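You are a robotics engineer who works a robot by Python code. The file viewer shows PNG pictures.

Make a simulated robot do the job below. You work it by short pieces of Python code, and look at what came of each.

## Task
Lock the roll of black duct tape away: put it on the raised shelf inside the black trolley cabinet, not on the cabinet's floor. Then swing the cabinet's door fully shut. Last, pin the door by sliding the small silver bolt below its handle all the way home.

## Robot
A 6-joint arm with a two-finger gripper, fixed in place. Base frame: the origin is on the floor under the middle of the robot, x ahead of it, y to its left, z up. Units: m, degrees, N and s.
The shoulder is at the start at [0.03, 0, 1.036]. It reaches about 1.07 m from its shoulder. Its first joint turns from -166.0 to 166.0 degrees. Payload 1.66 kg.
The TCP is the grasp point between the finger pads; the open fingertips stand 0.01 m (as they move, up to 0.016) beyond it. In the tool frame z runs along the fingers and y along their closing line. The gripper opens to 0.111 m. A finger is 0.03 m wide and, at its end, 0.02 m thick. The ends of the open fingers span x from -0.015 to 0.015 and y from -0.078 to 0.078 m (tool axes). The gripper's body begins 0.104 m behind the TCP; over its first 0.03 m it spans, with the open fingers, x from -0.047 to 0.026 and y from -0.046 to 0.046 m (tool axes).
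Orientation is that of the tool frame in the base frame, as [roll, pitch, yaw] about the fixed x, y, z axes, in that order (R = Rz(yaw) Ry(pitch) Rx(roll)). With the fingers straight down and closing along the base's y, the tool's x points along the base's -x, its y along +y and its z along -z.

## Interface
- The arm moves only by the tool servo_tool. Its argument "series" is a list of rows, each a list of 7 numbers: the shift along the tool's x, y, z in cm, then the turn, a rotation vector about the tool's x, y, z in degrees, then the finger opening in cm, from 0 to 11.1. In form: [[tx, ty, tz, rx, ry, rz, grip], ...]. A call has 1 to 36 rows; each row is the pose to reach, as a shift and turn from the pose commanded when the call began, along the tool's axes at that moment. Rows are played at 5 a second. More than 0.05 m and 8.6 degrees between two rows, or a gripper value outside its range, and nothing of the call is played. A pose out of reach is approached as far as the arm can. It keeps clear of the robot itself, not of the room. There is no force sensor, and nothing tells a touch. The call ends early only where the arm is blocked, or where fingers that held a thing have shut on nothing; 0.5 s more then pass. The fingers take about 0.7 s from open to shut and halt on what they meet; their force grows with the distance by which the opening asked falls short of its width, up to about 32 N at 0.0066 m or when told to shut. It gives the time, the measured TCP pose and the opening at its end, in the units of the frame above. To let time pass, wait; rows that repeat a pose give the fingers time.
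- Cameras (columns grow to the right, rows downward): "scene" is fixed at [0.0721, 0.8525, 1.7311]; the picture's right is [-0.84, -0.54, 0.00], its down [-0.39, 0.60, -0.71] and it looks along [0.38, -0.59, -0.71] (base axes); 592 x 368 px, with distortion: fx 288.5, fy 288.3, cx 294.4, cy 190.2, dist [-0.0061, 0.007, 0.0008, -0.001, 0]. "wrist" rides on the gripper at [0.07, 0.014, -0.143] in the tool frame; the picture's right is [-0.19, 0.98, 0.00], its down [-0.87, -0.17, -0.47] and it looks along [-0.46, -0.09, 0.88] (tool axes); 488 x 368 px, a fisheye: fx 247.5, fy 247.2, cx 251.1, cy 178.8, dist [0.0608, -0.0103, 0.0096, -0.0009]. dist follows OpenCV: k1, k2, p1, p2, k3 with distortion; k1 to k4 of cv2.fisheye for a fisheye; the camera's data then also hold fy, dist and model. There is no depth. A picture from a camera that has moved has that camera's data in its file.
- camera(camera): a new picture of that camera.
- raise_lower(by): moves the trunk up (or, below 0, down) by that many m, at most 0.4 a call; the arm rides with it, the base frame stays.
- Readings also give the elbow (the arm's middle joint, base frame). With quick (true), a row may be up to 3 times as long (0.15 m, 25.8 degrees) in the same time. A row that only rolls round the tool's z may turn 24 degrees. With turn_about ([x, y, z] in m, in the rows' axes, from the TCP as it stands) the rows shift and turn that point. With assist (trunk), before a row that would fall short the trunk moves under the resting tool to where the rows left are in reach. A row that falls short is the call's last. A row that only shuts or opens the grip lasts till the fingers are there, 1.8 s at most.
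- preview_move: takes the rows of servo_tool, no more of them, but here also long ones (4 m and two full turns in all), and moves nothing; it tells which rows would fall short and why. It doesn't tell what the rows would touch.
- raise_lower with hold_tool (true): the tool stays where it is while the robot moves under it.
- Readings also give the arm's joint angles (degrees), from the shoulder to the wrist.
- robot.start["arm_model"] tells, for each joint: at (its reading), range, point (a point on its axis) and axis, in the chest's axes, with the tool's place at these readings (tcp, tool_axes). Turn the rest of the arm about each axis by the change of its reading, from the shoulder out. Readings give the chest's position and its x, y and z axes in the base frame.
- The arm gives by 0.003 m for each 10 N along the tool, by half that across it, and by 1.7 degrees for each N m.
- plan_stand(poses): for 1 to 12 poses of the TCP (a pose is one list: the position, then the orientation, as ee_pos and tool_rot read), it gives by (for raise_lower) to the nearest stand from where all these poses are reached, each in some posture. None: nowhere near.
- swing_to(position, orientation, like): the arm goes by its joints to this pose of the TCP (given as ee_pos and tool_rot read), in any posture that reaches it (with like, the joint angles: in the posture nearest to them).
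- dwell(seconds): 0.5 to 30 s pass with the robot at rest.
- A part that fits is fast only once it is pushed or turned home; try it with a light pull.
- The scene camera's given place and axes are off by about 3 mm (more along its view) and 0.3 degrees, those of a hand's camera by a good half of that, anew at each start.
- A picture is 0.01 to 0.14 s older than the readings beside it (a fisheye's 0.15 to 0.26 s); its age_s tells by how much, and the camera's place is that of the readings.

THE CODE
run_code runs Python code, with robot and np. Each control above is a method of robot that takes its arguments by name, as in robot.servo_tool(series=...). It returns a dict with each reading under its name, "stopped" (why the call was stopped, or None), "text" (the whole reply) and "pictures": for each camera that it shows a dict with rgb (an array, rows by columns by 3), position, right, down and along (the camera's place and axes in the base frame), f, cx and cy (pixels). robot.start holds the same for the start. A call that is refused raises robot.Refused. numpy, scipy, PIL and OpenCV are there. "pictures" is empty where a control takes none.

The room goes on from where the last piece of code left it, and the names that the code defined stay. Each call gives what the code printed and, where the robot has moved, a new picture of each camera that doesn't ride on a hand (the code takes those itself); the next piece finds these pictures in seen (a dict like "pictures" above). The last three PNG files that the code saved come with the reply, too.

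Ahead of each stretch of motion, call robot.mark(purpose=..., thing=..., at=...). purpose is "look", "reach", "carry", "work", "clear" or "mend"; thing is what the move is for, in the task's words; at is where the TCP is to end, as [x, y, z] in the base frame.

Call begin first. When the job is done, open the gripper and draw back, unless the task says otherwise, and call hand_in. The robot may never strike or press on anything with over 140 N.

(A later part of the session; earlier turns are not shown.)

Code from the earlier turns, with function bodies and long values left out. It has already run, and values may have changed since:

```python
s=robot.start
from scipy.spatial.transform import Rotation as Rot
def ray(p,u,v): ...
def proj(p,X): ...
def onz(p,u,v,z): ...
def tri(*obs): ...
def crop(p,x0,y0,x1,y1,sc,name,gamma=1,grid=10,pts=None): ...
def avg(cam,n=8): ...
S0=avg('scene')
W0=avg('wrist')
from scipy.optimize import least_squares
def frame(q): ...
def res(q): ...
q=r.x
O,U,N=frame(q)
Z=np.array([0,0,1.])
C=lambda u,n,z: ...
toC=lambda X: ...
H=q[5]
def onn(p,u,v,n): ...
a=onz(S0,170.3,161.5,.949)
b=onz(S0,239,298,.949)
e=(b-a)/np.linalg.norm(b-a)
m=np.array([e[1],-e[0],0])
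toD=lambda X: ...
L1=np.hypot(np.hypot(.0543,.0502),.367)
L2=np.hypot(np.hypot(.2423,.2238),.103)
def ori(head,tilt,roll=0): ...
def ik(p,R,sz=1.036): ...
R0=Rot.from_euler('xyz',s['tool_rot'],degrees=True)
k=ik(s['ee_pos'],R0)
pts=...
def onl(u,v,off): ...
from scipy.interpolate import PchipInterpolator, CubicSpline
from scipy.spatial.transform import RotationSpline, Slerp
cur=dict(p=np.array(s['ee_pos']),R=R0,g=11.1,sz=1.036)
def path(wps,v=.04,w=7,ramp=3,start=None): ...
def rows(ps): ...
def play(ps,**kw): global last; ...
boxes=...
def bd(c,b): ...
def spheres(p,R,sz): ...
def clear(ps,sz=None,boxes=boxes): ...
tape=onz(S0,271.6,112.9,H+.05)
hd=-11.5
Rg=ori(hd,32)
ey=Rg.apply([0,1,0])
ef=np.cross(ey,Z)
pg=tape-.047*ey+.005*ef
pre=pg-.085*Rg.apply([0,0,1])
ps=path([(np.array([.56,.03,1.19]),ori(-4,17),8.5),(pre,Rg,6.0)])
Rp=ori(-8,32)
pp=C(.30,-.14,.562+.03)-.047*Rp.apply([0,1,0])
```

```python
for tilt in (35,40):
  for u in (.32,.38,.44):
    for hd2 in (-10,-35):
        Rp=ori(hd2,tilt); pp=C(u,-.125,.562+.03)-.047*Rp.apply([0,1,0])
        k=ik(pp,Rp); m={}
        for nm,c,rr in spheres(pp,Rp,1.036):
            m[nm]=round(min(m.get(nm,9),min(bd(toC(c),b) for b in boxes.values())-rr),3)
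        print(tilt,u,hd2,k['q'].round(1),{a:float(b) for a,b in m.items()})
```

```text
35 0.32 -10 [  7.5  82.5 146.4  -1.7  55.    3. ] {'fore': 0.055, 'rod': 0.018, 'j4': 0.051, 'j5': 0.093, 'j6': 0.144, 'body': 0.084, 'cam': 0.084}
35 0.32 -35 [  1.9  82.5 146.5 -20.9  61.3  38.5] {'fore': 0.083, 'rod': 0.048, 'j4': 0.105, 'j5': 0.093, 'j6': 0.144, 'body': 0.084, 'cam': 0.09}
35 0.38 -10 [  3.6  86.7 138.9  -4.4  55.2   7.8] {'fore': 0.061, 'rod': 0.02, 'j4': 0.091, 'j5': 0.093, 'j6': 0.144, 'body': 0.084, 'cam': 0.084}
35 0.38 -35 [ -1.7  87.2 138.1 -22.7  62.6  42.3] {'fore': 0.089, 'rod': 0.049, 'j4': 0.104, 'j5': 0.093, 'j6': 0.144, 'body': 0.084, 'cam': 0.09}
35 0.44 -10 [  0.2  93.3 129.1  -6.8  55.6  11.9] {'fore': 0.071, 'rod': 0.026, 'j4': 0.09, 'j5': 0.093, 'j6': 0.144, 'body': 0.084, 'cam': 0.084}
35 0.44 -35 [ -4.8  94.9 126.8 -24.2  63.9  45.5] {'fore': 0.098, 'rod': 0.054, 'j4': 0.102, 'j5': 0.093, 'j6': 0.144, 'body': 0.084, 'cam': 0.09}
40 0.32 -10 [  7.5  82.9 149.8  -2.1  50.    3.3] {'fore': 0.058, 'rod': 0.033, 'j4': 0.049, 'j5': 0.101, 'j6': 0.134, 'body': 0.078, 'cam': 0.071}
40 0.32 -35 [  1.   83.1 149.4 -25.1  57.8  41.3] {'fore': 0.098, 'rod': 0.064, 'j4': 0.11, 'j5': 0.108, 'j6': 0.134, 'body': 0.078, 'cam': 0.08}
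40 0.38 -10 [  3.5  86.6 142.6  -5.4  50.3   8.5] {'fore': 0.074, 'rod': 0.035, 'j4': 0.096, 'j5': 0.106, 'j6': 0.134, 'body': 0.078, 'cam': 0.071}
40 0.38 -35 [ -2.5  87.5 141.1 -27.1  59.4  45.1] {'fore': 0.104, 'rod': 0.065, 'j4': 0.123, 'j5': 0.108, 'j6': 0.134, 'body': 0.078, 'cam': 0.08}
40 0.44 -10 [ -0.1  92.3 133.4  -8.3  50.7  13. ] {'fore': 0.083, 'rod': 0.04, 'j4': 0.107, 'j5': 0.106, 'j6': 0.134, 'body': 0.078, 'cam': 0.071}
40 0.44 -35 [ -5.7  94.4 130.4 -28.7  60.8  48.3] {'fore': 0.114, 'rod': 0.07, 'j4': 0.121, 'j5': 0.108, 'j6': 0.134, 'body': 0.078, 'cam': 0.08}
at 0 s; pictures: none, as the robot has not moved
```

```python
Rg=ori(hd,35); pre=pg-.085*Rg.apply([0,0,1])
ps=path([(np.array([.56,.03,1.19]),ori(-4,19),8.5),(pre,Rg,6.0)])
robot.mark(purpose='reach',thing='roll of black duct tape',at=pg.tolist())
play(ps)
W1=avg('wrist');S1=avg('scene',3)
th=np.linspace(0,2*np.pi,36,endpoint=False)
circ=lambda c,r:np.array(c)+r*np.stack([np.cos(th),np.sin(th),0*th],1)
crop(W1,0,0,488,368,2,'a.png',0.7,0)
crop(W1,180,50,420,260,5,'b.png',0.6,pts=proj(W1,np.r_[circ(tape,.055),circ(tape,.0385)]))
```

```text
time: 4.3
ee_pos: [0.7729, -0.1526, 1.0731]
tool_rot: [179.9, 34.9, 168.8]
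width: 0.061
joint angles: [11.6, 28.8, 0.0, 104.5, 0.2, 55.1, -0.4]
elbow: [0.2048, -0.0336, 1.3642]
joints allow a turn about the tool's z of: [170.0, -170.0]
trunk travel left (down, up): [-0.033, 0.557]
chest position: [0.0005, 0.0004, 1.0368]
chest axes: [[1.0, 0.0, 0.0002], [0.0, 1.0, -0.0001], [-0.0002, 0.0001, 1.0]]
err [-0.0002 -0.0017  0.0004] [-0.2719  0.1002 -0.2458]
noise 3.183513638686718
noise 0.5661862539236927
at 4 s; pictures: scene, a.png, b.png
```

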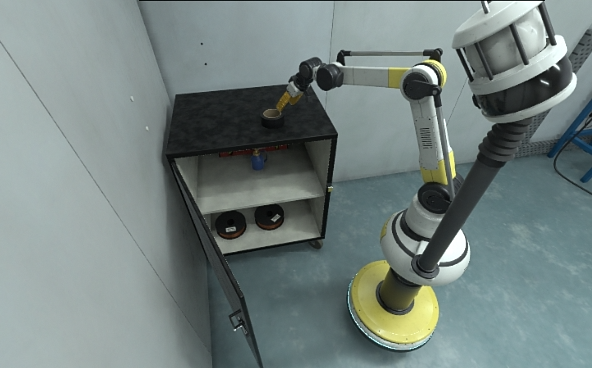

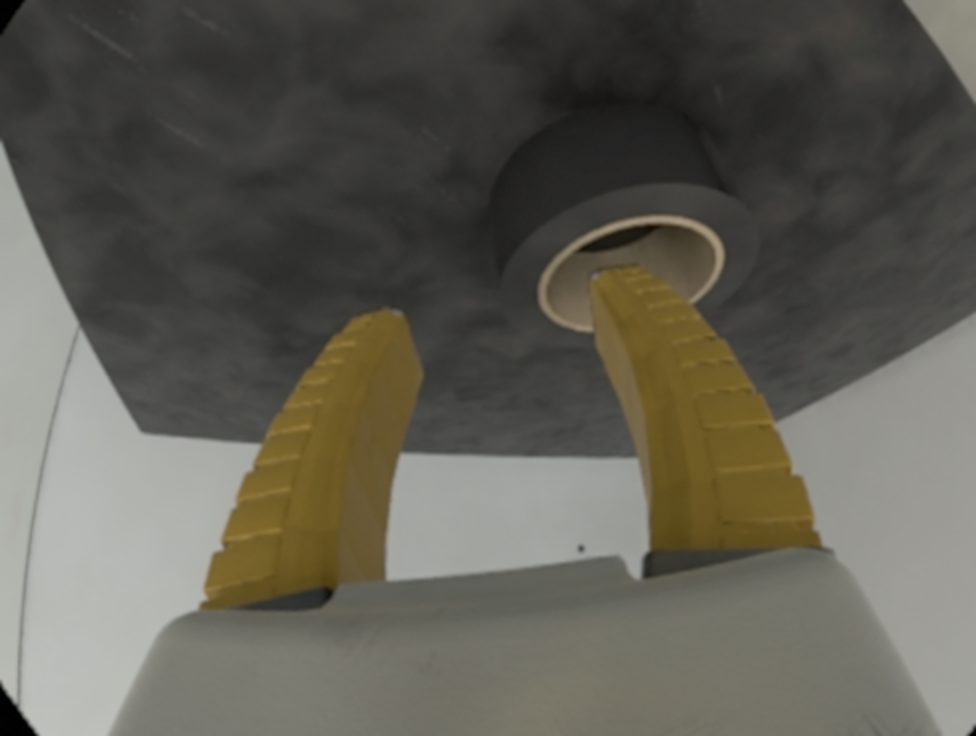

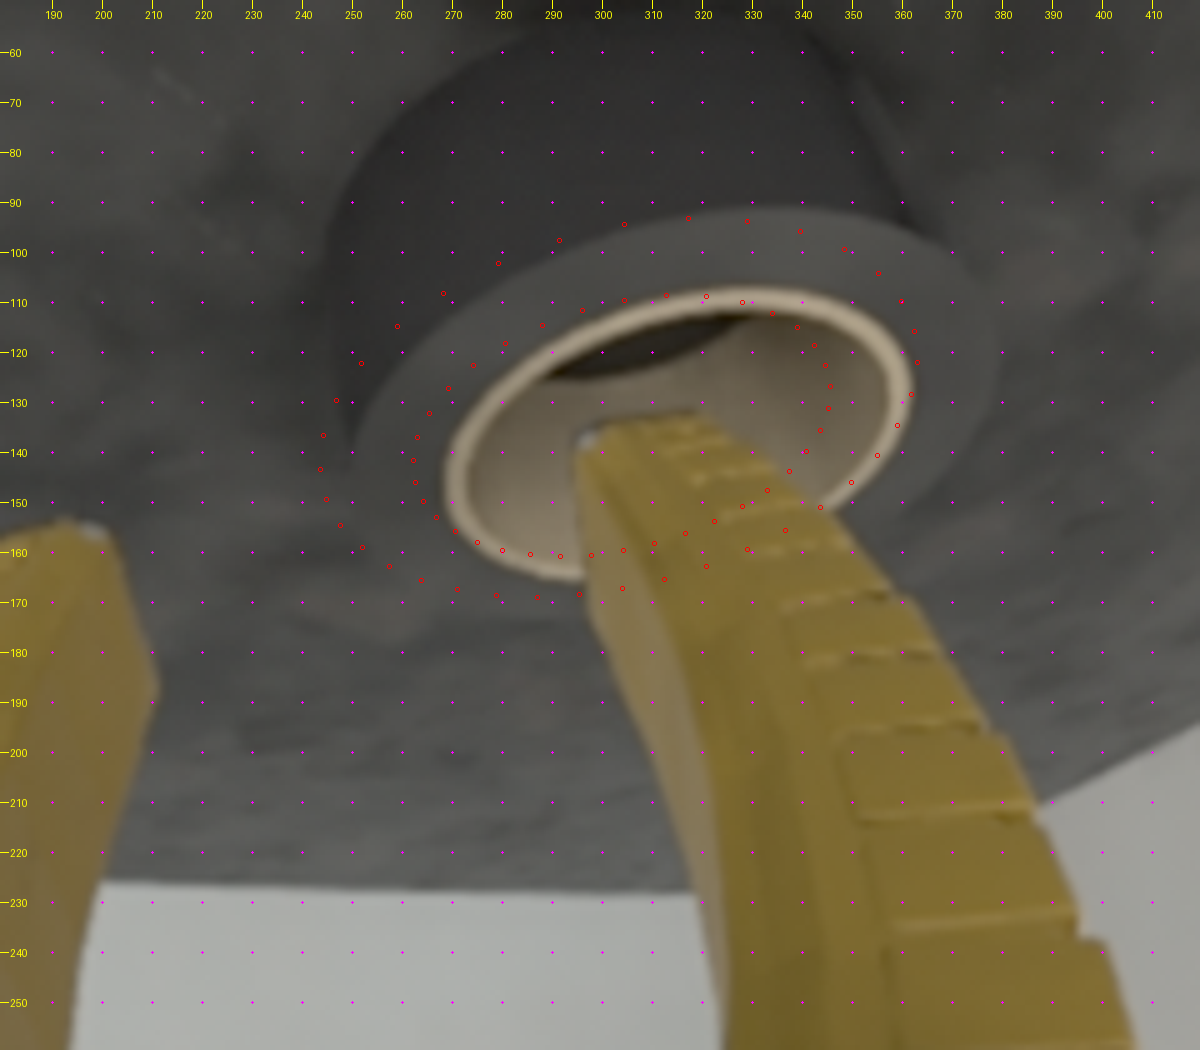

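```python
def cfit(P):
    P=np.array(P)[:,:2]; x=np.linalg.lstsq(np.c_[2*P,np.ones(len(P))],(P**2).sum(1),rcond=None)[0]; r=np.sqrt(x[2]+x[0]**2+x[1]**2); return x[:2],round(r,4),np.abs(np.linalg.norm(P-x[:2],axis=1)-r).max().round(4)
core=[(268.5,145),(272,133),(280,124),(300,112.5),(320,107.2),(330,106.6),(345,109),(357,116),(362,127),(358,139),(350,148.5),(295,165.5),(280,162),(271,154)]
inner=[(272.5,146),(280,129.5),(300,117.3),(320,112.3),(340,113),(352,118.5),(357.5,128),(350,143.5),(292,162),(280,158)]
outer=[(250.5,138),(260,119),(280,105),(300,96.5),(320,92),(340,91),(360,95),(379,118)]
bot=[(246,93),(260,74),(280,60.5),(300,54),(320,52)]
for z in (1.015,1.02,1.025,1.03):
    print(z,'core',cfit([onz(W1,*a,z) for a in core]),'in',cfit([onz(W1,*a,z) for a in inner])[1],'out',cfit([onz(W1,*a,z) for a in outer])[1],'scene',onz(S0,271.6,112.9,z))
for z in (.965,.97,.975,.98): print(z,[np.round(onz(W1,*a,z)[:2],4) for a in [(280,60.5),(300,124.5),(320,118)]])
print(tri((S0,308.3,81.7),(W1,70.5,216)), C(0,-q[4],H))
```

```text
1.015 core (array([ 0.8466, -0.1037]), np.float64(0.0479), np.float64(0.0008)) in 0.0426 out 0.0658 scene [ 0.8339 -0.1246  1.015 ]
1.02 core (array([ 0.8389, -0.104 ]), np.float64(0.0462), np.float64(0.0008)) in 0.041 out 0.0634 scene [ 0.8286 -0.1178  1.02  ]
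1.025 core (array([ 0.8311, -0.1042]), np.float64(0.0444), np.float64(0.0007)) in 0.0394 out 0.061 scene [ 0.8233 -0.111   1.025 ]
1.03 core (array([ 0.8234, -0.1045]), np.float64(0.0426), np.float64(0.0007)) in 0.0378 out 0.0585 scene [ 0.818  -0.1042  1.03  ]
0.965 [array([ 0.7799, -0.1137]), array([ 0.8799, -0.115 ]), array([ 0.8784, -0.0897])]
0.97 [array([ 0.776 , -0.1137]), array([ 0.8734, -0.1149]), array([ 0.872 , -0.0903])]
0.975 [array([ 0.7722, -0.1136]), array([ 0.8668, -0.1148]), array([ 0.8655, -0.0908])]
0.98 [array([ 0.7684, -0.1135]), array([ 0.8603, -0.1147]), array([ 0.859 , -0.0914])]
(array([ 0.8847, -0.5514,  0.9932]), [0.0003, 0.0003]) [ 0.9061 -0.5897  0.9731]
at 4 s; pictures: none, as the robot has not moved
```

```python
tape=np.array([.823,-.1045,1.03]); H=.981
pg=tape-.0455*ey+.004*ef; pg[2]=H+.031
ps=path([(pg,Rg,6.0)],v=.025,ramp=2); ps.append((pg,Rg,0.0))
robot.mark(purpose='reach',thing='roll of black duct tape',at=pg.tolist())
play(ps)
W2=avg('wrist',4)
crop(W2,0,0,488,368,2,'a.png',0.7,0)
```

```text
time: 6.7
ee_pos: [0.8163, -0.1528, 1.0128]
tool_rot: [-179.7, 34.8, 169.0]
width: 0.0149
joint angles: [10.7, 38.3, 0.0, 109.0, -0.6, 55.2, 0.6]
elbow: [0.255, -0.0455, 1.3287]
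joints allow a turn about the tool's z of: [170.0, -170.0]
trunk travel left (down, up): [-0.033, 0.557]
chest position: [0.0005, 0.0002, 1.0368]
chest axes: [[1.0, 0.0, 0.0002], [0.0, 1.0, 0.0001], [-0.0002, -0.0001, 1.0]]
err [-0.0015 -0.0029  0.0008] [ 0.0139  0.1989 -0.4106]
noise 1.5377401120445504
at 7 s; pictures: scene, a.png
```

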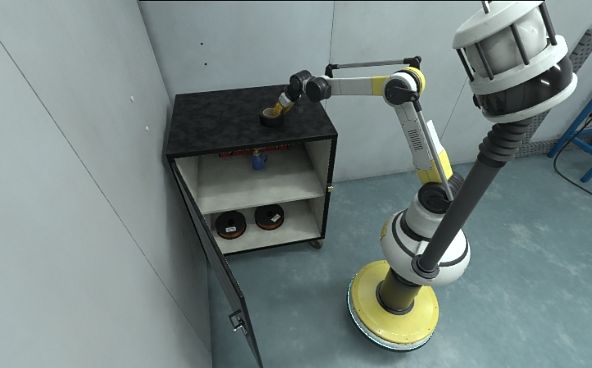

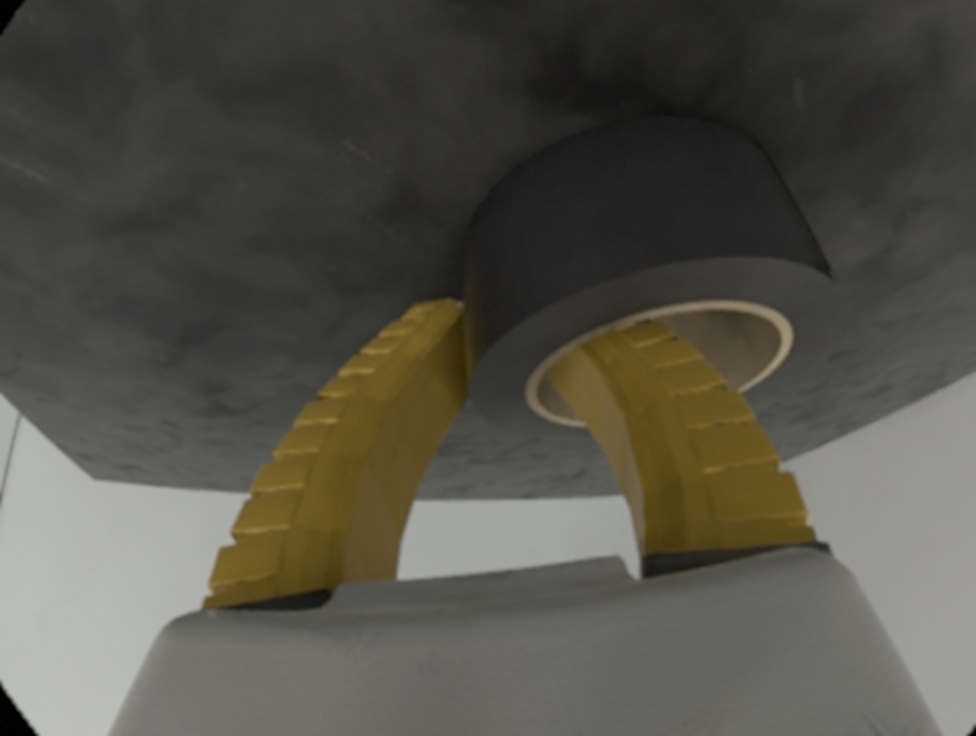

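```python
robot.mark(purpose='carry',thing='roll of black duct tape',at=[.80,-.10,.60])
p1=pg+Z*.045-ef*.04+ey*.005
play(path([(pg+Z*.022-ef*.006,Rg,0),(p1,Rg,0)],v=.025,ramp=2))
W3=avg('wrist',4);S3=avg('scene',3)
crop(W3,0,0,488,368,2,'a.png',0.7,0)
crop(S3,240,70,320,140,12,'b.png',0.6)
```

```text
time: 7.9
ee_pos: [0.7782, -0.137, 1.0559]
tool_rot: [-179.6, 34.9, 168.8]
width: 0.0142
joint angles: [10.1, 30.0, 0.0, 106.7, -1.0, 55.1, 1.4]
elbow: [0.2127, -0.0318, 1.358]
joints allow a turn about the tool's z of: [170.0, -170.0]
trunk travel left (down, up): [-0.033, 0.557]
chest position: [0.001, 0.0002, 1.0367]
chest axes: [[1.0, 0.0, -0.0003], [0.0, 1.0, 0.0001], [0.0003, -0.0001, 1.0]]
err [-0.0014  0.     -0.0011] [ 0.2281  0.0991 -0.2462]
noise 1.5867091506747755
noise 0.5657951117942955
at 8 s; pictures: scene, a.png, b.png
```

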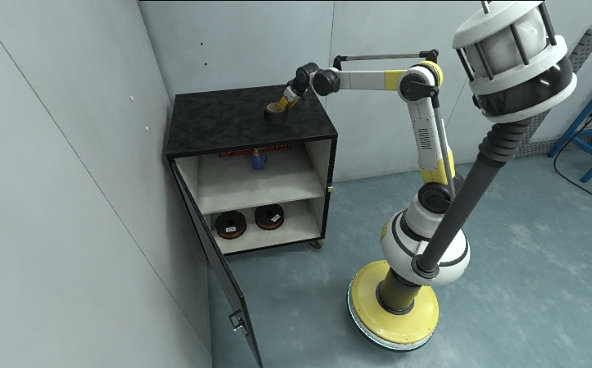

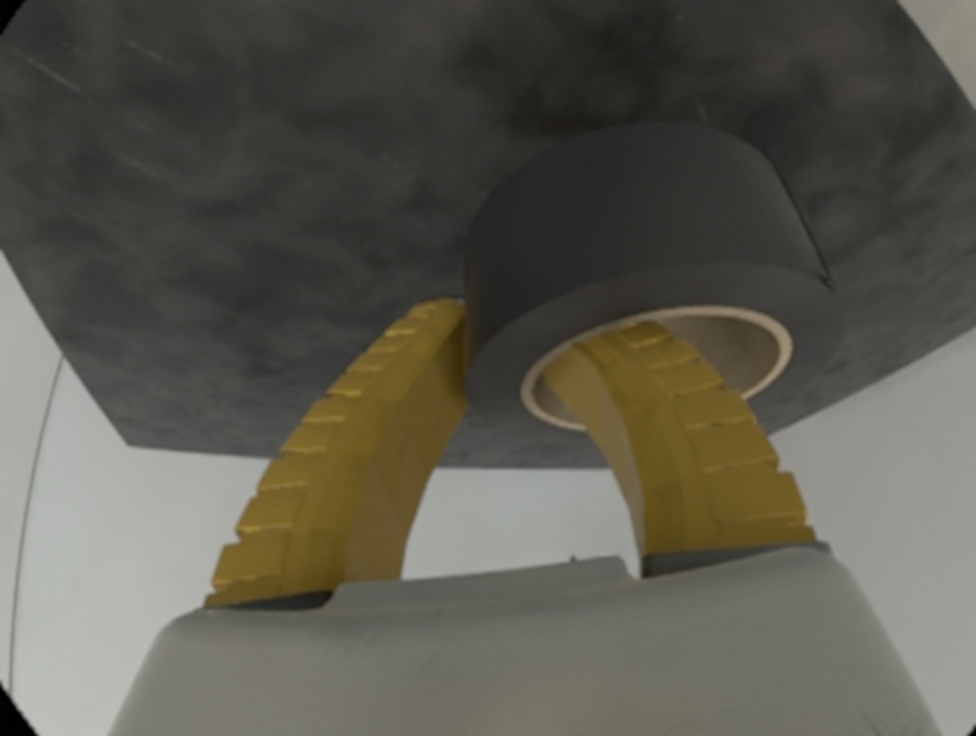

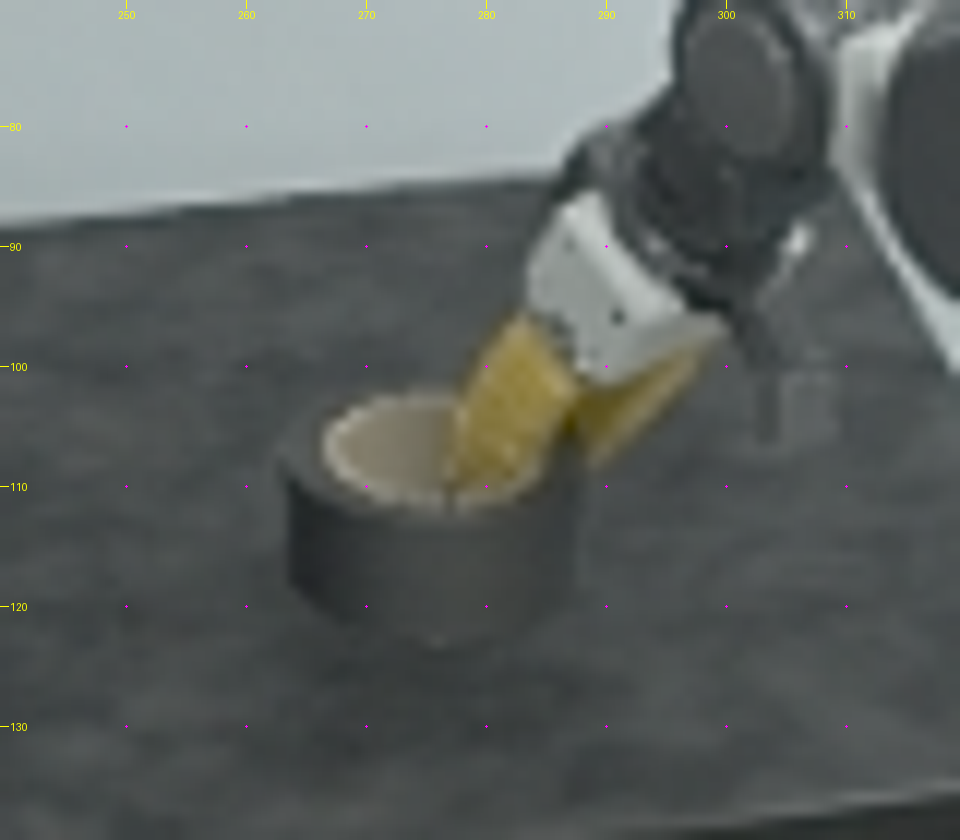

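```python
O=onz(S0,337,133.3,.981)*[1,1,0]; print(O)
boxes['top']=([0,-.55,.955],[.755,0,.982])
Rp=ori(-35,35)
toff=Rg.inv().apply(np.array([.823,-.1045,H+.025])-pg)
def tapeclear(ps):
    o=[]
    for p,R,g in ps:
        c=p+R.apply(toff); o.append(round(min(bd(toC(x),b) for x in np.r_[circ(c+Z*.025,.059),circ(c-Z*.025,.059),circ(c,.059)] for b in boxes.values()),3))
    print([float(x) for x in o])
ps=path([(C(.25,.02,1.06),ori(-21,35),0),(C(.265,.105,1.0),ori(-28,35),0),(C(.27,.09,.84),ori(-34,35),0),(C(.272,-.05,.665),Rp,0)],v=.038)
clear(ps);tapeclear(ps);print(robot.preview_move(series=rows(ps))['text'])
```

```text
[ 0.5134 -0.1881  0.    ]
20 rows {'fore': (0.119, 'top', 19), 'rod': (0.09, 'top', 19), 'j4': (0.112, 'top', 19), 'j5': (0.067, 'top', 19), 'j6': (0.095, 'top', 16), 'body': (0.072, 'top', 15), 'cam': (0.131, 'top', 0)}
qmin [-19.  14. 107. -29.  55.   4.] qmax [  9.  67. 155.  -2.  69.  57.] dq [4. 6. 6. 4. 2. 7.]
[0.046, 0.05, 0.055, 0.056, 0.053, 0.043, 0.037, 0.053, 0.069, 0.074, 0.074, 0.085, 0.108, 0.135, 0.164, 0.15, 0.123, 0.097, 0.08, 0.072]
every row is in reach
at 8 s; pictures: scene
```

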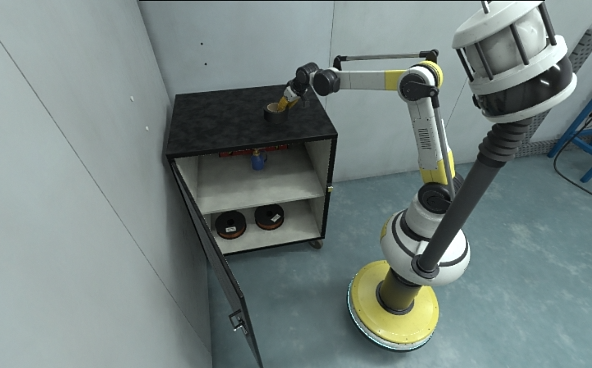

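```python
robot.mark(purpose='carry',thing='roll of black duct tape',at=C(.275,-.135,.60).tolist())
play(ps)
W4=avg('wrist');S4=avg('scene',3)
crop(W4,0,0,488,368,3,'a.png',0.8,20)
crop(S4,220,90,370,220,8,'b.png',0.6)
```

```text
time: 12.2
ee_pos: [0.7413, -0.0334, 0.6641]
tool_rot: [-179.9, 34.6, 145.3]
width: 0.0138
joint angles: [-4.7, 67.3, 0.0, 154.2, -23.9, 64.0, 45.0]
elbow: [0.3739, 0.0265, 1.1801]
joints allow a turn about the tool's z of: [120.0, -210.0]
trunk travel left (down, up): [-0.033, 0.557]
chest position: [0.0009, 0.0002, 1.0368]
chest axes: [[1.0, 0.0, -0.0002], [0.0, 1.0, 0.0001], [0.0002, -0.0001, 1.0]]
err [-0.0004 -0.0013 -0.0009] [-0.0712  0.3998 -0.2467]
noise 4.125543164205677
noise 0.5644904517946254
at 12 s; pictures: scene, a.png, b.png
```

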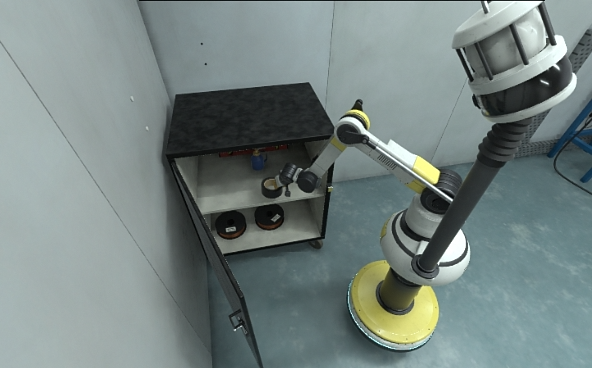

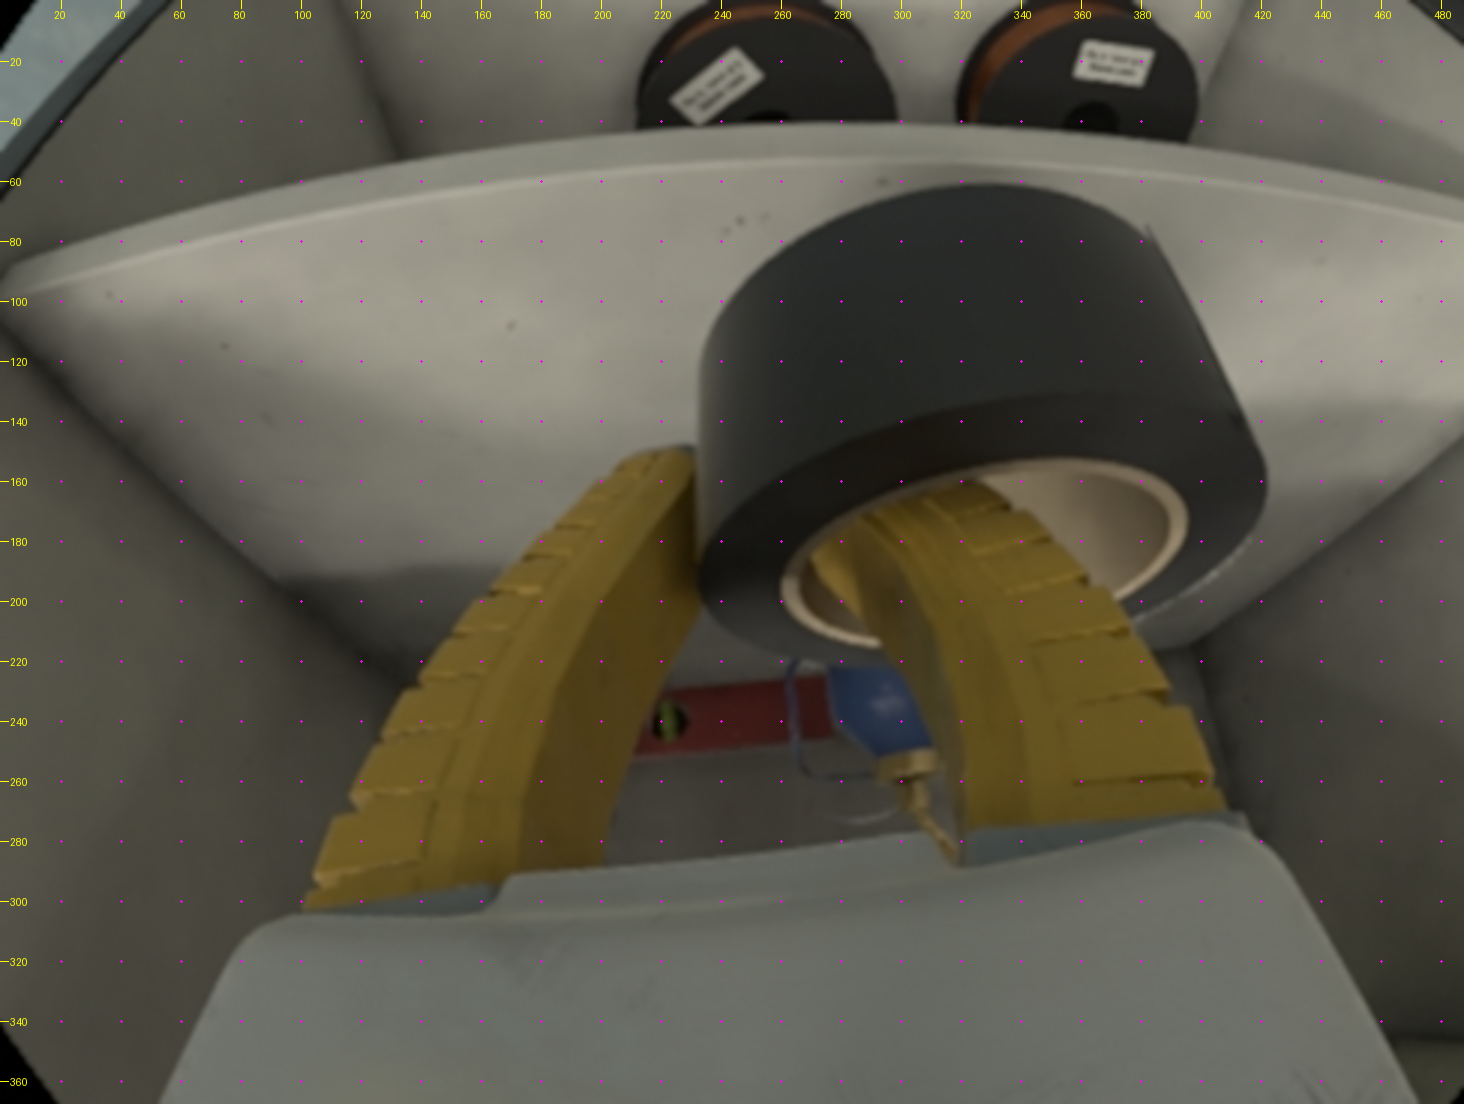

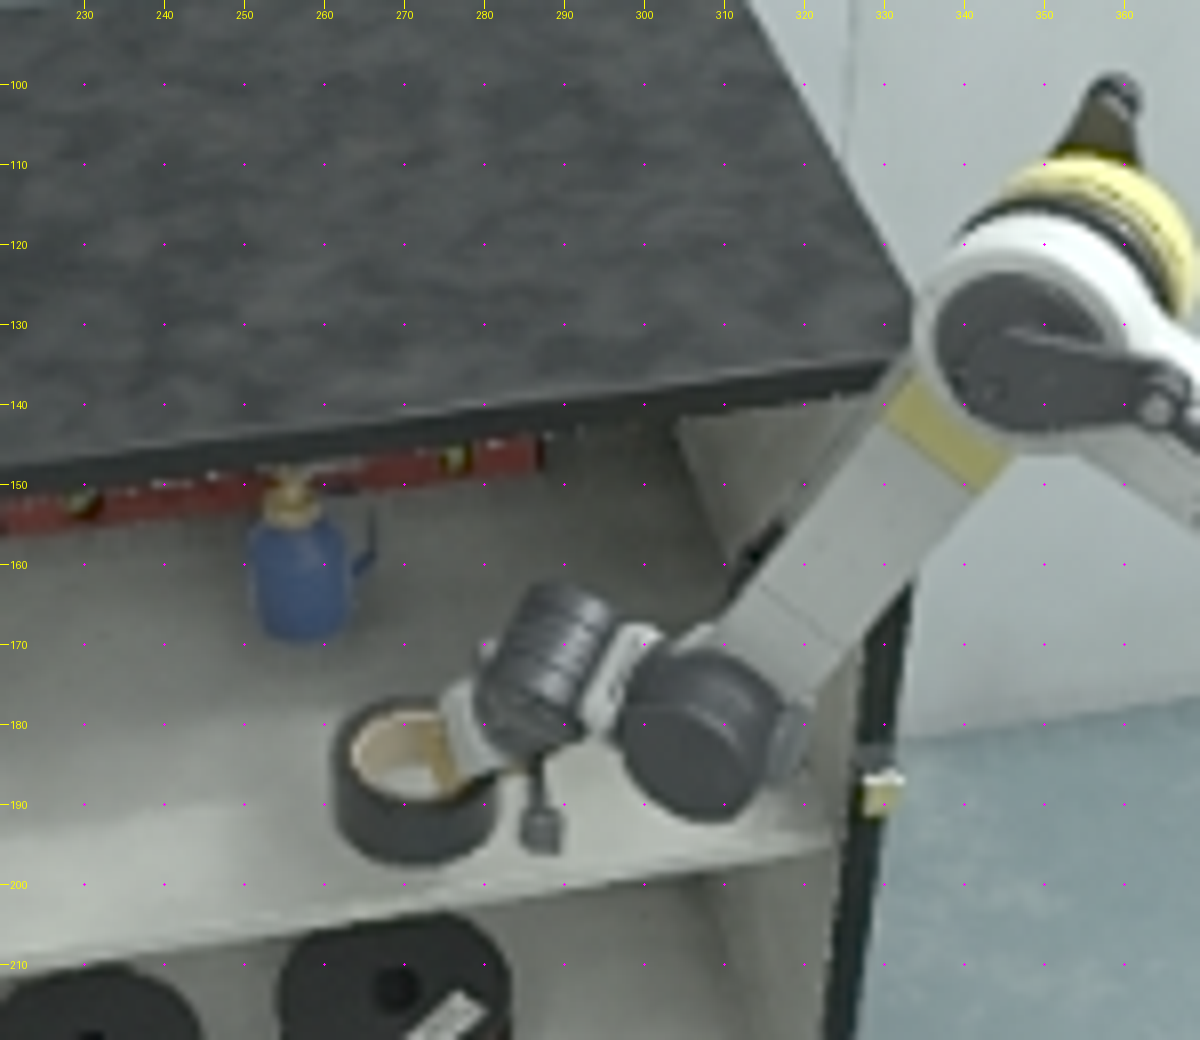

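```python
print('corner',toC(tri((S0,323.5,194),(W4,3,99.5))[0]),tri((S0,323.5,194),(W4,3,99.5))[1])
print('label1',tri((S0,275.3,217.5),(W0,206.5,189),(W4,238.5,28.3)))
print('label2',tri((S0,230.2,228.8),(W0,255.3,210.3),(W4,370.7,20.7)))
print('cap',tri((S0,255.7,152.3),(W0,191,271),(W4,303,255)))
print('vial',tri((S0,276.3,146.5),(W4,222.5,240)))
for z in (.555,.565,.575,.585):
    print(z)
    print(' W4 right',[toC(onz(W4,*a,z))[:2] for a in [(20,122),(60,162),(100,199),(130,224)]])
    print(' S right',[toC(onz(S0,*a,z))[:2] for a in [(304,143),(313.3,170),(322,190)]])
    print(' W4 left',[toC(onz(W4,*a,z))[:2] for a in [(480,151),(440,184),(400,212)]])
    print(' S left',[toC(onz(S0,*a,z))[:2] for a in [(197.5,160),(196.7,185)]], 'W0',[toC(onz(W0,*a,z))[:2] for a in [(295.5,248),(260,281)]])
    print(' W4 front',[toC(onz(W4,*a,z))[:2] for a in [(40,88),(140,64),(260,53),(400,60),(480,74)]])
    print(' S front',[toC(onz(S0,*a,z))[:2] for a in [(205,211.8),(250,205.2),(300,197.6)]])
```

```text
corner [ 0.0242 -0.0306  0.5607] [0.0031, 0.0031]
label1 (array([ 0.852 , -0.1169,  0.2276]), [0.0004, 0.0016, 0.0012])
label2 (array([1.037 , 0.1233, 0.2374]), [0.0011, 0.0014, 0.0005])
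cap (array([ 1.0052, -0.1679,  0.6781]), [0.0007, 0.0006, 0.0002])
vial (array([ 0.9971, -0.363 ,  0.6035]), [0.0011, 0.0011])
0.555
 W4 right [array([ 0.008 , -0.0761]), array([ 0.007 , -0.1677]), array([ 0.003, -0.3  ]), array([-0.0007, -0.4503])]
 S right [array([ 0.0201, -0.5302]), array([ 0.0283, -0.2441]), array([ 0.0231, -0.0645])]
 W4 left [array([ 0.7812, -0.2285]), array([ 0.7881, -0.3885]), array([ 0.7833, -0.5925])]
 S left [array([ 0.7313, -0.4916]), array([ 0.7297, -0.2554])] W0 [array([ 0.7413, -0.041 ]), array([ 0.7443, -0.3333])]
 W4 front [array([ 0.0704, -0.0377]), array([ 0.1827, -0.0355]), array([ 0.2878, -0.0359]), array([ 0.4315, -0.0366]), array([ 0.5682, -0.0372])]
 S front [array([ 0.6804, -0.0343]), array([ 0.4402, -0.0322]), array([ 0.1602, -0.0318])]
0.565
 W4 right [array([ 0.0214, -0.0672]), array([ 0.0205, -0.1539]), array([ 0.0167, -0.2791]), array([ 0.0132, -0.4213])]
 S right [array([ 0.0235, -0.5168]), array([ 0.0316, -0.2331]), array([ 0.0265, -0.055 ])]
 W4 left [array([ 0.7531, -0.2115]), array([ 0.7596, -0.3628]), array([ 0.755 , -0.5559])]
 S left [array([ 0.7286, -0.4785]), array([ 0.7271, -0.2443])] W0 [array([ 0.7338, -0.0344]), array([ 0.7367, -0.3232])]
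 W4 front [array([ 0.0804, -0.0309]), array([ 0.1867, -0.0289]), array([ 0.2862, -0.0292]), array([ 0.4222, -0.0298]), array([ 0.5515, -0.0304])]
 S front [array([ 0.6782, -0.0251]), array([ 0.44 , -0.023]), array([ 0.1624, -0.0226])]
0.575
 W4 right [array([ 0.0348, -0.0584]), array([ 0.034 , -0.1401]), array([ 0.0304, -0.2582]), array([ 0.0271, -0.3923])]
 S right [array([ 0.0269, -0.5034]), array([ 0.0349, -0.2221]), array([ 0.0298, -0.0455])]
 W4 left [array([ 0.7249, -0.1944]), array([ 0.7311, -0.3372]), array([ 0.7268, -0.5192])]
 S left [array([ 0.726 , -0.4654]), array([ 0.7245, -0.2332])] W0 [array([ 0.7262, -0.0277]), array([ 0.7291, -0.3131])]
 W4 front [array([ 0.0905, -0.0241]), array([ 0.1908, -0.0222]), array([ 0.2845, -0.0225]), array([ 0.4128, -0.0231]), array([ 0.5348, -0.0236])]
 S front [array([ 0.676 , -0.0159]), array([ 0.4398, -0.0138]), array([ 0.1646, -0.0134])]
0.585
 W4 right [array([ 0.0482, -0.0495]), array([ 0.0474, -0.1263]), array([ 0.0441, -0.2373]), array([ 0.041 , -0.3634])]
 S right [array([ 0.0303, -0.4899]), array([ 0.0382, -0.2111]), array([ 0.0332, -0.0361])]
 W4 left [array([ 0.6968, -0.1774]), array([ 0.7026, -0.3116]), array([ 0.6985, -0.4826])]
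 S left [array([ 0.7233, -0.4523]), array([ 0.7218, -0.2221])] W0 [array([ 0.7186, -0.0211]), array([ 0.7215, -0.3029])]
 W4 front [array([ 0.1006, -0.0173]), array([ 0.1948, -0.0155]), array([ 0.2829, -0.0158]), array([ 0.4035, -0.0164]), array([ 0.5181, -0.0169])]
 S front [array([ 0.6738, -0.0067]), array([ 0.4397, -0.0046]), array([ 0.1668, -0.0042])]
at 12 s; pictures: none, as the robot has not moved
```

```python
boxes['shelf']=([0,-.55,.555],[.76,-.02,.574])
pp=C(.272,-.142,.604)
ps=path([(C(.272,-.125,.63),Rp,0),(pp,Rp,0)],v=.025,ramp=3)
clear(ps);t=robot.preview_move(series=rows(ps))['text'];print(t)
if 'every row' in t:
    robot.mark(purpose='carry',thing='roll of black duct tape',at=pp.tolist())
    play(ps)
    W5=avg('wrist',4)
    crop(W5,0,0,488,368,3,'a.png',0.8,20)
```

```text
7 rows {'fore': (0.072, 'top', 6), 'rod': (0.036, 'top', 4), 'j4': (0.082, 'top', 3), 'j5': (0.052, 'top', 2), 'j6': (0.103, 'top', 1), 'body': (0.084, 'shelf', 6), 'cam': (0.088, 'shelf', 6)}
qmin [ -4.  68. 147. -24.  61.  39.] qmax [  1.  81. 154. -21.  64.  45.] dq [2. 3. 2. 1. 1. 2.]
every row is in reach
time: 14.0
ee_pos: [0.8044, -0.0971, 0.6035]
tool_rot: [-180.0, 34.6, 145.2]
width: 0.0141
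joint angles: [1.4, 80.3, 0.0, 146.9, -20.9, 61.6, 38.8]
elbow: [0.3982, -0.009, 1.0999]
joints allow a turn about the tool's z of: [130.0, -210.0]
trunk travel left (down, up): [-0.033, 0.557]
chest position: [0.0006, 0.0002, 1.0368]
chest axes: [[1.0, 0.0, 0.0001], [0.0, 1.0, 0.0001], [-0.0001, -0.0001, 1.0]]
err [-0.0021  0.0003 -0.0005] [-0.1141  0.4    -0.1642]
noise 2.4355238454772272
at 14 s; pictures: scene, a.png
```

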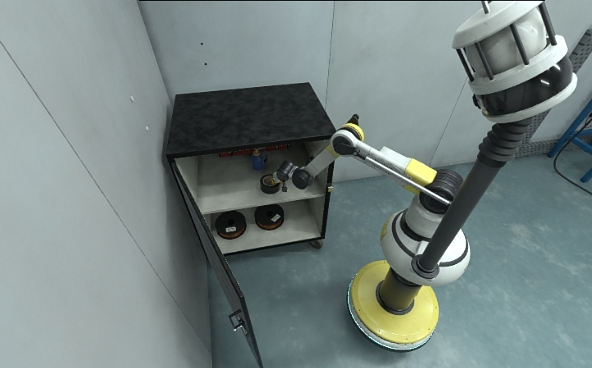

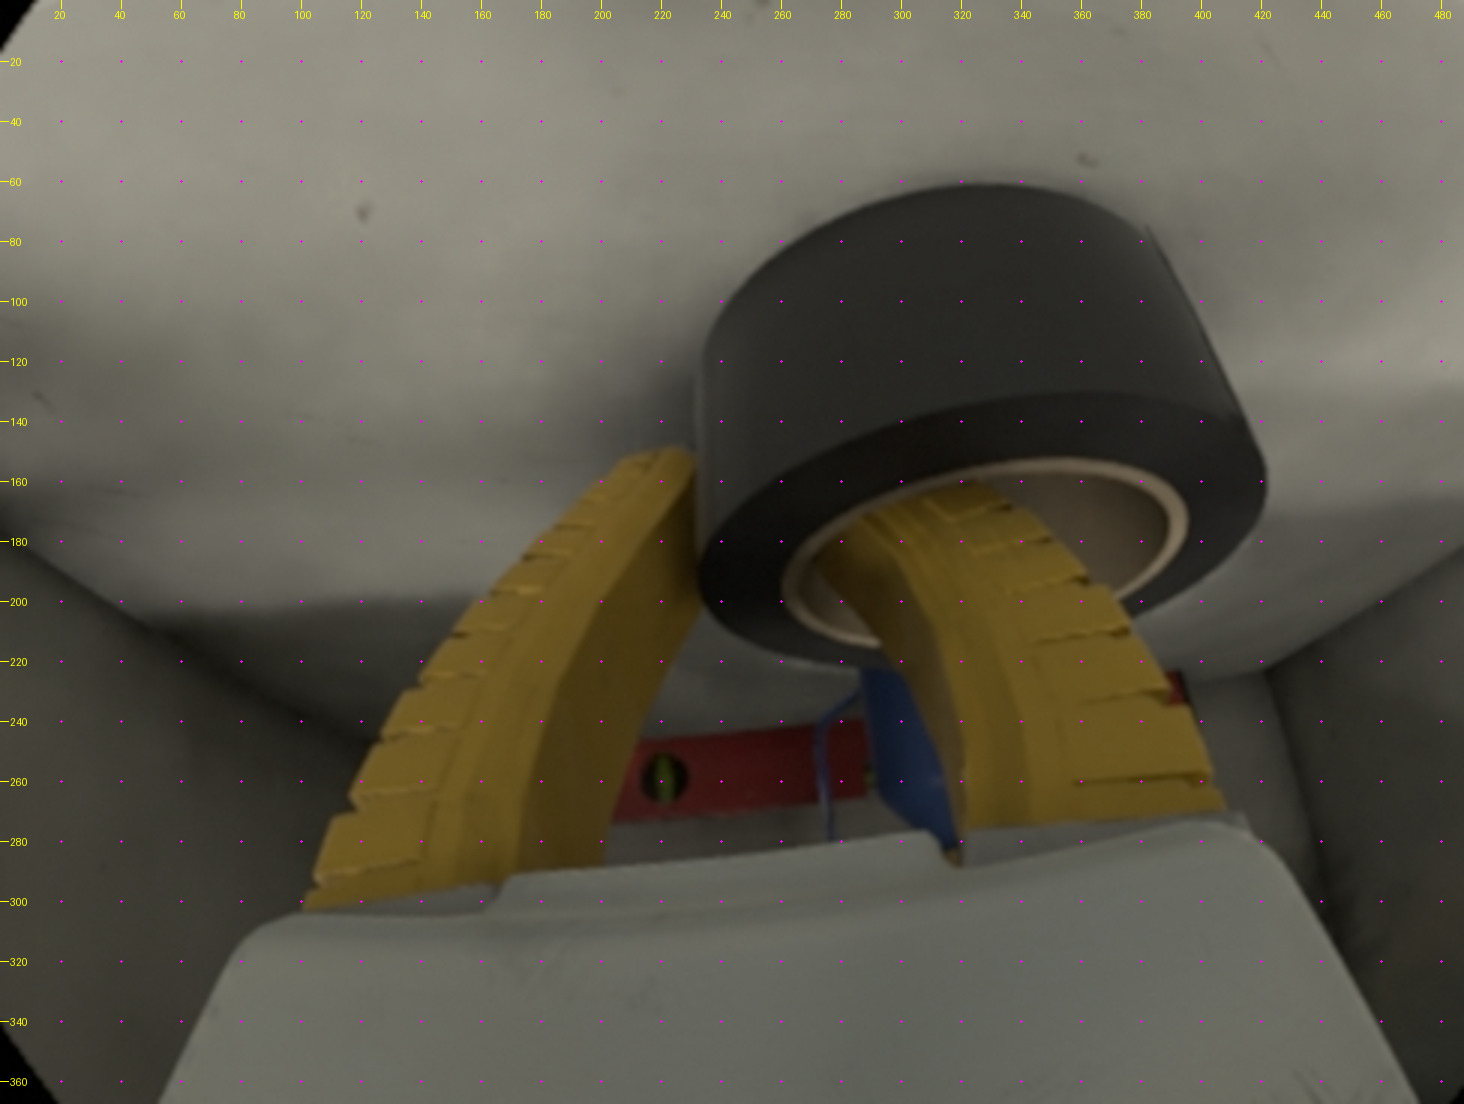

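```python
print(tri((W4,170,108),(W5,120.5,70.5)));print(tri((W4,88.5,138.5),(W5,12.5,132)))
# tape pose in hand from core ring
core5=[(260,196),(266,184),(280,173),(300,162.3),(320,155.8),(350,152),(375,155),(390,163),(395.5,174),(390,186),(375,197),(290,215),(275,213),(264,206)]
def rr(x):
    c=x[:3]; n=np.array([x[3],x[4],1]); n/=np.linalg.norm(n); o=[]
    for L,r,off in ((core5,.0426,0),([(232.5,192),(240,208),(260,218),(280,222),(422,162),(415,181),(400,194),(360,130),(320,133.5),(280,147)],.0585,0),([(330,61),(300,64),(270,76),(250,91),(360,66)],.0585,-.049)):
        for a in L:
            oo,d=ray(W5,*a); cc=c+n*off; X=oo+d*((cc-oo)@n)/(d@n); o.append(np.linalg.norm(X-cc)-r)
    return o
r=least_squares(rr,[.83,-.06,.62,0,0]);print(r.x,np.abs(r.fun).max(),toC(r.x[:3]))
```

```text
(array([ 0.7104, -0.0977,  0.575 ]), [0.0005, 0.0005])
(array([ 0.6577, -0.1902,  0.575 ]), [0.0003, 0.0003])
[ 0.8316 -0.0622  0.6251 -0.0598 -0.0338] 0.0018610914090626124 [ 0.3146 -0.1347  0.6251]
at 14 s; pictures: none, as the robot has not moved
```

```python
print('wall',[onz(S0,*a,0)[:2] for a in [(207,270),(212,360)]],[onz(W0,*a,0)[:2] for a in [(367,88),(387,60),(425,2)]])
for z in (.949,.957):
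    a=onz(S0,170.3,161.5,z); b=onz(S0,239,298,z); print(z,a,b,toC(a),toC(b),np.linalg.norm(b-a))
hinge=onz(S0,170.3,161.5,.952)*[1,1,0]
def D(ang,rho,off,z):
    t=np.radians(ang); e=np.array([np.cos(t),np.sin(t),0]); return hinge+rho*e+off*np.array([e[1],-e[0],0])+Z*z
a0=154.9
out=[(pp+Z*.05-Rp.apply([0,0,1])*[1,1,0]*.04,Rp,5.0),(C(.275,-.03,.715),Rp,4.0),(C(.30,.14,.86),ori(-33,31),2.0),(C(.39,.42,.99),ori(-20,17),0),(D(a0,.645,-.025,1.005),ori(-15,8),0),(D(a0,.655,.045,.985),ori(-15,4),0),(D(a0,.655,.055,.915),ori(-15,3),0)]
ps=path(out,v=.044,start=dict(cur,g=5.0))
clear(ps);print(robot.preview_move(series=rows(ps))['text'])
e=D(a0,1,0,0)-hinge;m=D(a0,0,1,0)-hinge
for p,R,g in ps[-12:]: print(np.array([(p-hinge)@e,(p-hinge)@m,p[2]]),ik(p,R)['D'] if ik(p,R) else None)
```

```text
wall [array([1.0884, 0.3486]), array([0.6818, 0.7185])] [array([0.4943, 0.8919]), array([0.3396, 1.0334]), array([-0.0025,  1.3336])]
0.949 [1.0306 0.3406 0.949 ] [0.394  0.6389 0.949 ] [0.7396 0.0112 0.949 ] [0.4977 0.6713 0.949 ] 0.7030485998749085
0.957 [1.0208 0.3458 0.957 ] [0.3907 0.6411 0.957 ] [0.7363 0.0218 0.957 ] [0.4969 0.6752 0.957 ] 0.6958572064482378
27 rows {'fore': (0.068, 'top', 1), 'rod': (0.034, 'top', 0), 'j4': (0.07, 'top', 2), 'j5': (0.029, 'top', 2), 'j6': (0.07, 'top', 3), 'body': (0.062, 'top', 5), 'cam': (0.103, 'shelf', 0)}
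qmin [-59.  23.  85. -27.  62.  39.] qmax [  1.  78. 152.  -3.  89.  74.] dq [ 3. 11.  8.  2.  2.  3.]
every row is in reach
[ 0.4472 -0.2282  0.9741] 0.4821309847286596
[ 0.481  -0.2019  0.985 ] 0.49833928883470774
[ 0.516  -0.176   0.9936] 0.5152206440042648
[ 0.551  -0.1498  1.0001] 0.5336819048494139
[ 0.584  -0.1216  1.0044] 0.5557601949838767
[ 0.6128 -0.0898  1.0064] 0.5831843613577057
[ 0.6351 -0.0525  1.0063] 0.6174519751300851
[ 0.6488 -0.0082  1.0038] 0.6598295507145487
[0.6543 0.0346 0.9932] 0.6995693122849312
[0.6555 0.0547 0.9621] 0.7117955846214895
[0.6552 0.0559 0.9315] 0.7063743661817224
[0.655 0.055 0.915] 0.7025206176095636
at 14 s; pictures: scene
```

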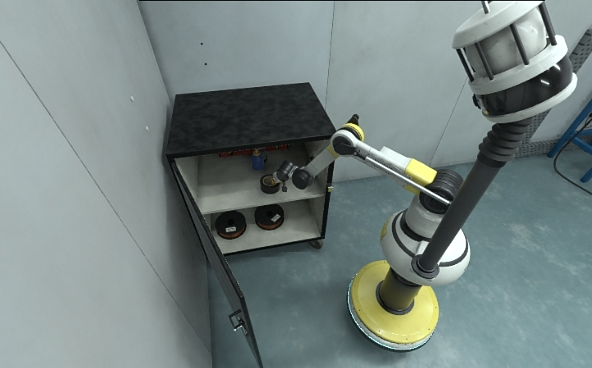

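```python
out1=[(pp+Z*.048-Rp.apply([0,0,1])*[1,1,0]*.045,Rp,5.0),(C(.275,-.03,.695),Rp,4.5),(C(.29,.11,.82),ori(-33,32),3.0)]
ps=[(pp,Rp,5.0)]+path(out1,v=.04,start=dict(cur,g=5.0))
clear(ps)
robot.mark(purpose='clear',thing='roll of black duct tape',at=ps[-1][0].tolist())
play(ps)
W6=avg('wrist');S6=avg('scene',3)
crop(W6,0,0,488,368,3,'a.png',0.8,20)
crop(S6,190,110,350,260,7,'b.png',0.7)
```

```text
12 rows {'fore': (0.069, 'top', 2), 'rod': (0.035, 'top', 1), 'j4': (0.074, 'top', 3), 'j5': (0.036, 'top', 3), 'j6': (0.083, 'top', 4), 'body': (0.08, 'top', 7), 'cam': (0.088, 'shelf', 0)}
qmin [-18.  40. 147. -26.  61.  39.] qmax [  1.  81. 154. -21.  71.  56.] dq [3. 5. 2. 1. 1. 3.]
time: 17.3
ee_pos: [0.6407, 0.0934, 0.8185]
tool_rot: [-180.0, 32.3, 146.9]
width: 0.0313
joint angles: [-18.4, 40.1, 0.0, 147.6, -26.3, 70.6, 56.1]
elbow: [0.2591, 0.0746, 1.3226]
joints allow a turn about the tool's z of: [110.0, -220.0]
trunk travel left (down, up): [-0.033, 0.557]
chest position: [0.0009, 0.0003, 1.0367]
chest axes: [[1.0, 0.0, -0.0002], [0.0, 1.0, 0.0], [0.0002, 0.0, 1.0]]
err [-0.0011 -0.0008 -0.0015] [ 0.0532 -0.3     0.0847]
noise 1.969404982683057
noise 0.5656816594576097
at 17 s; pictures: scene, a.png, b.png
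```

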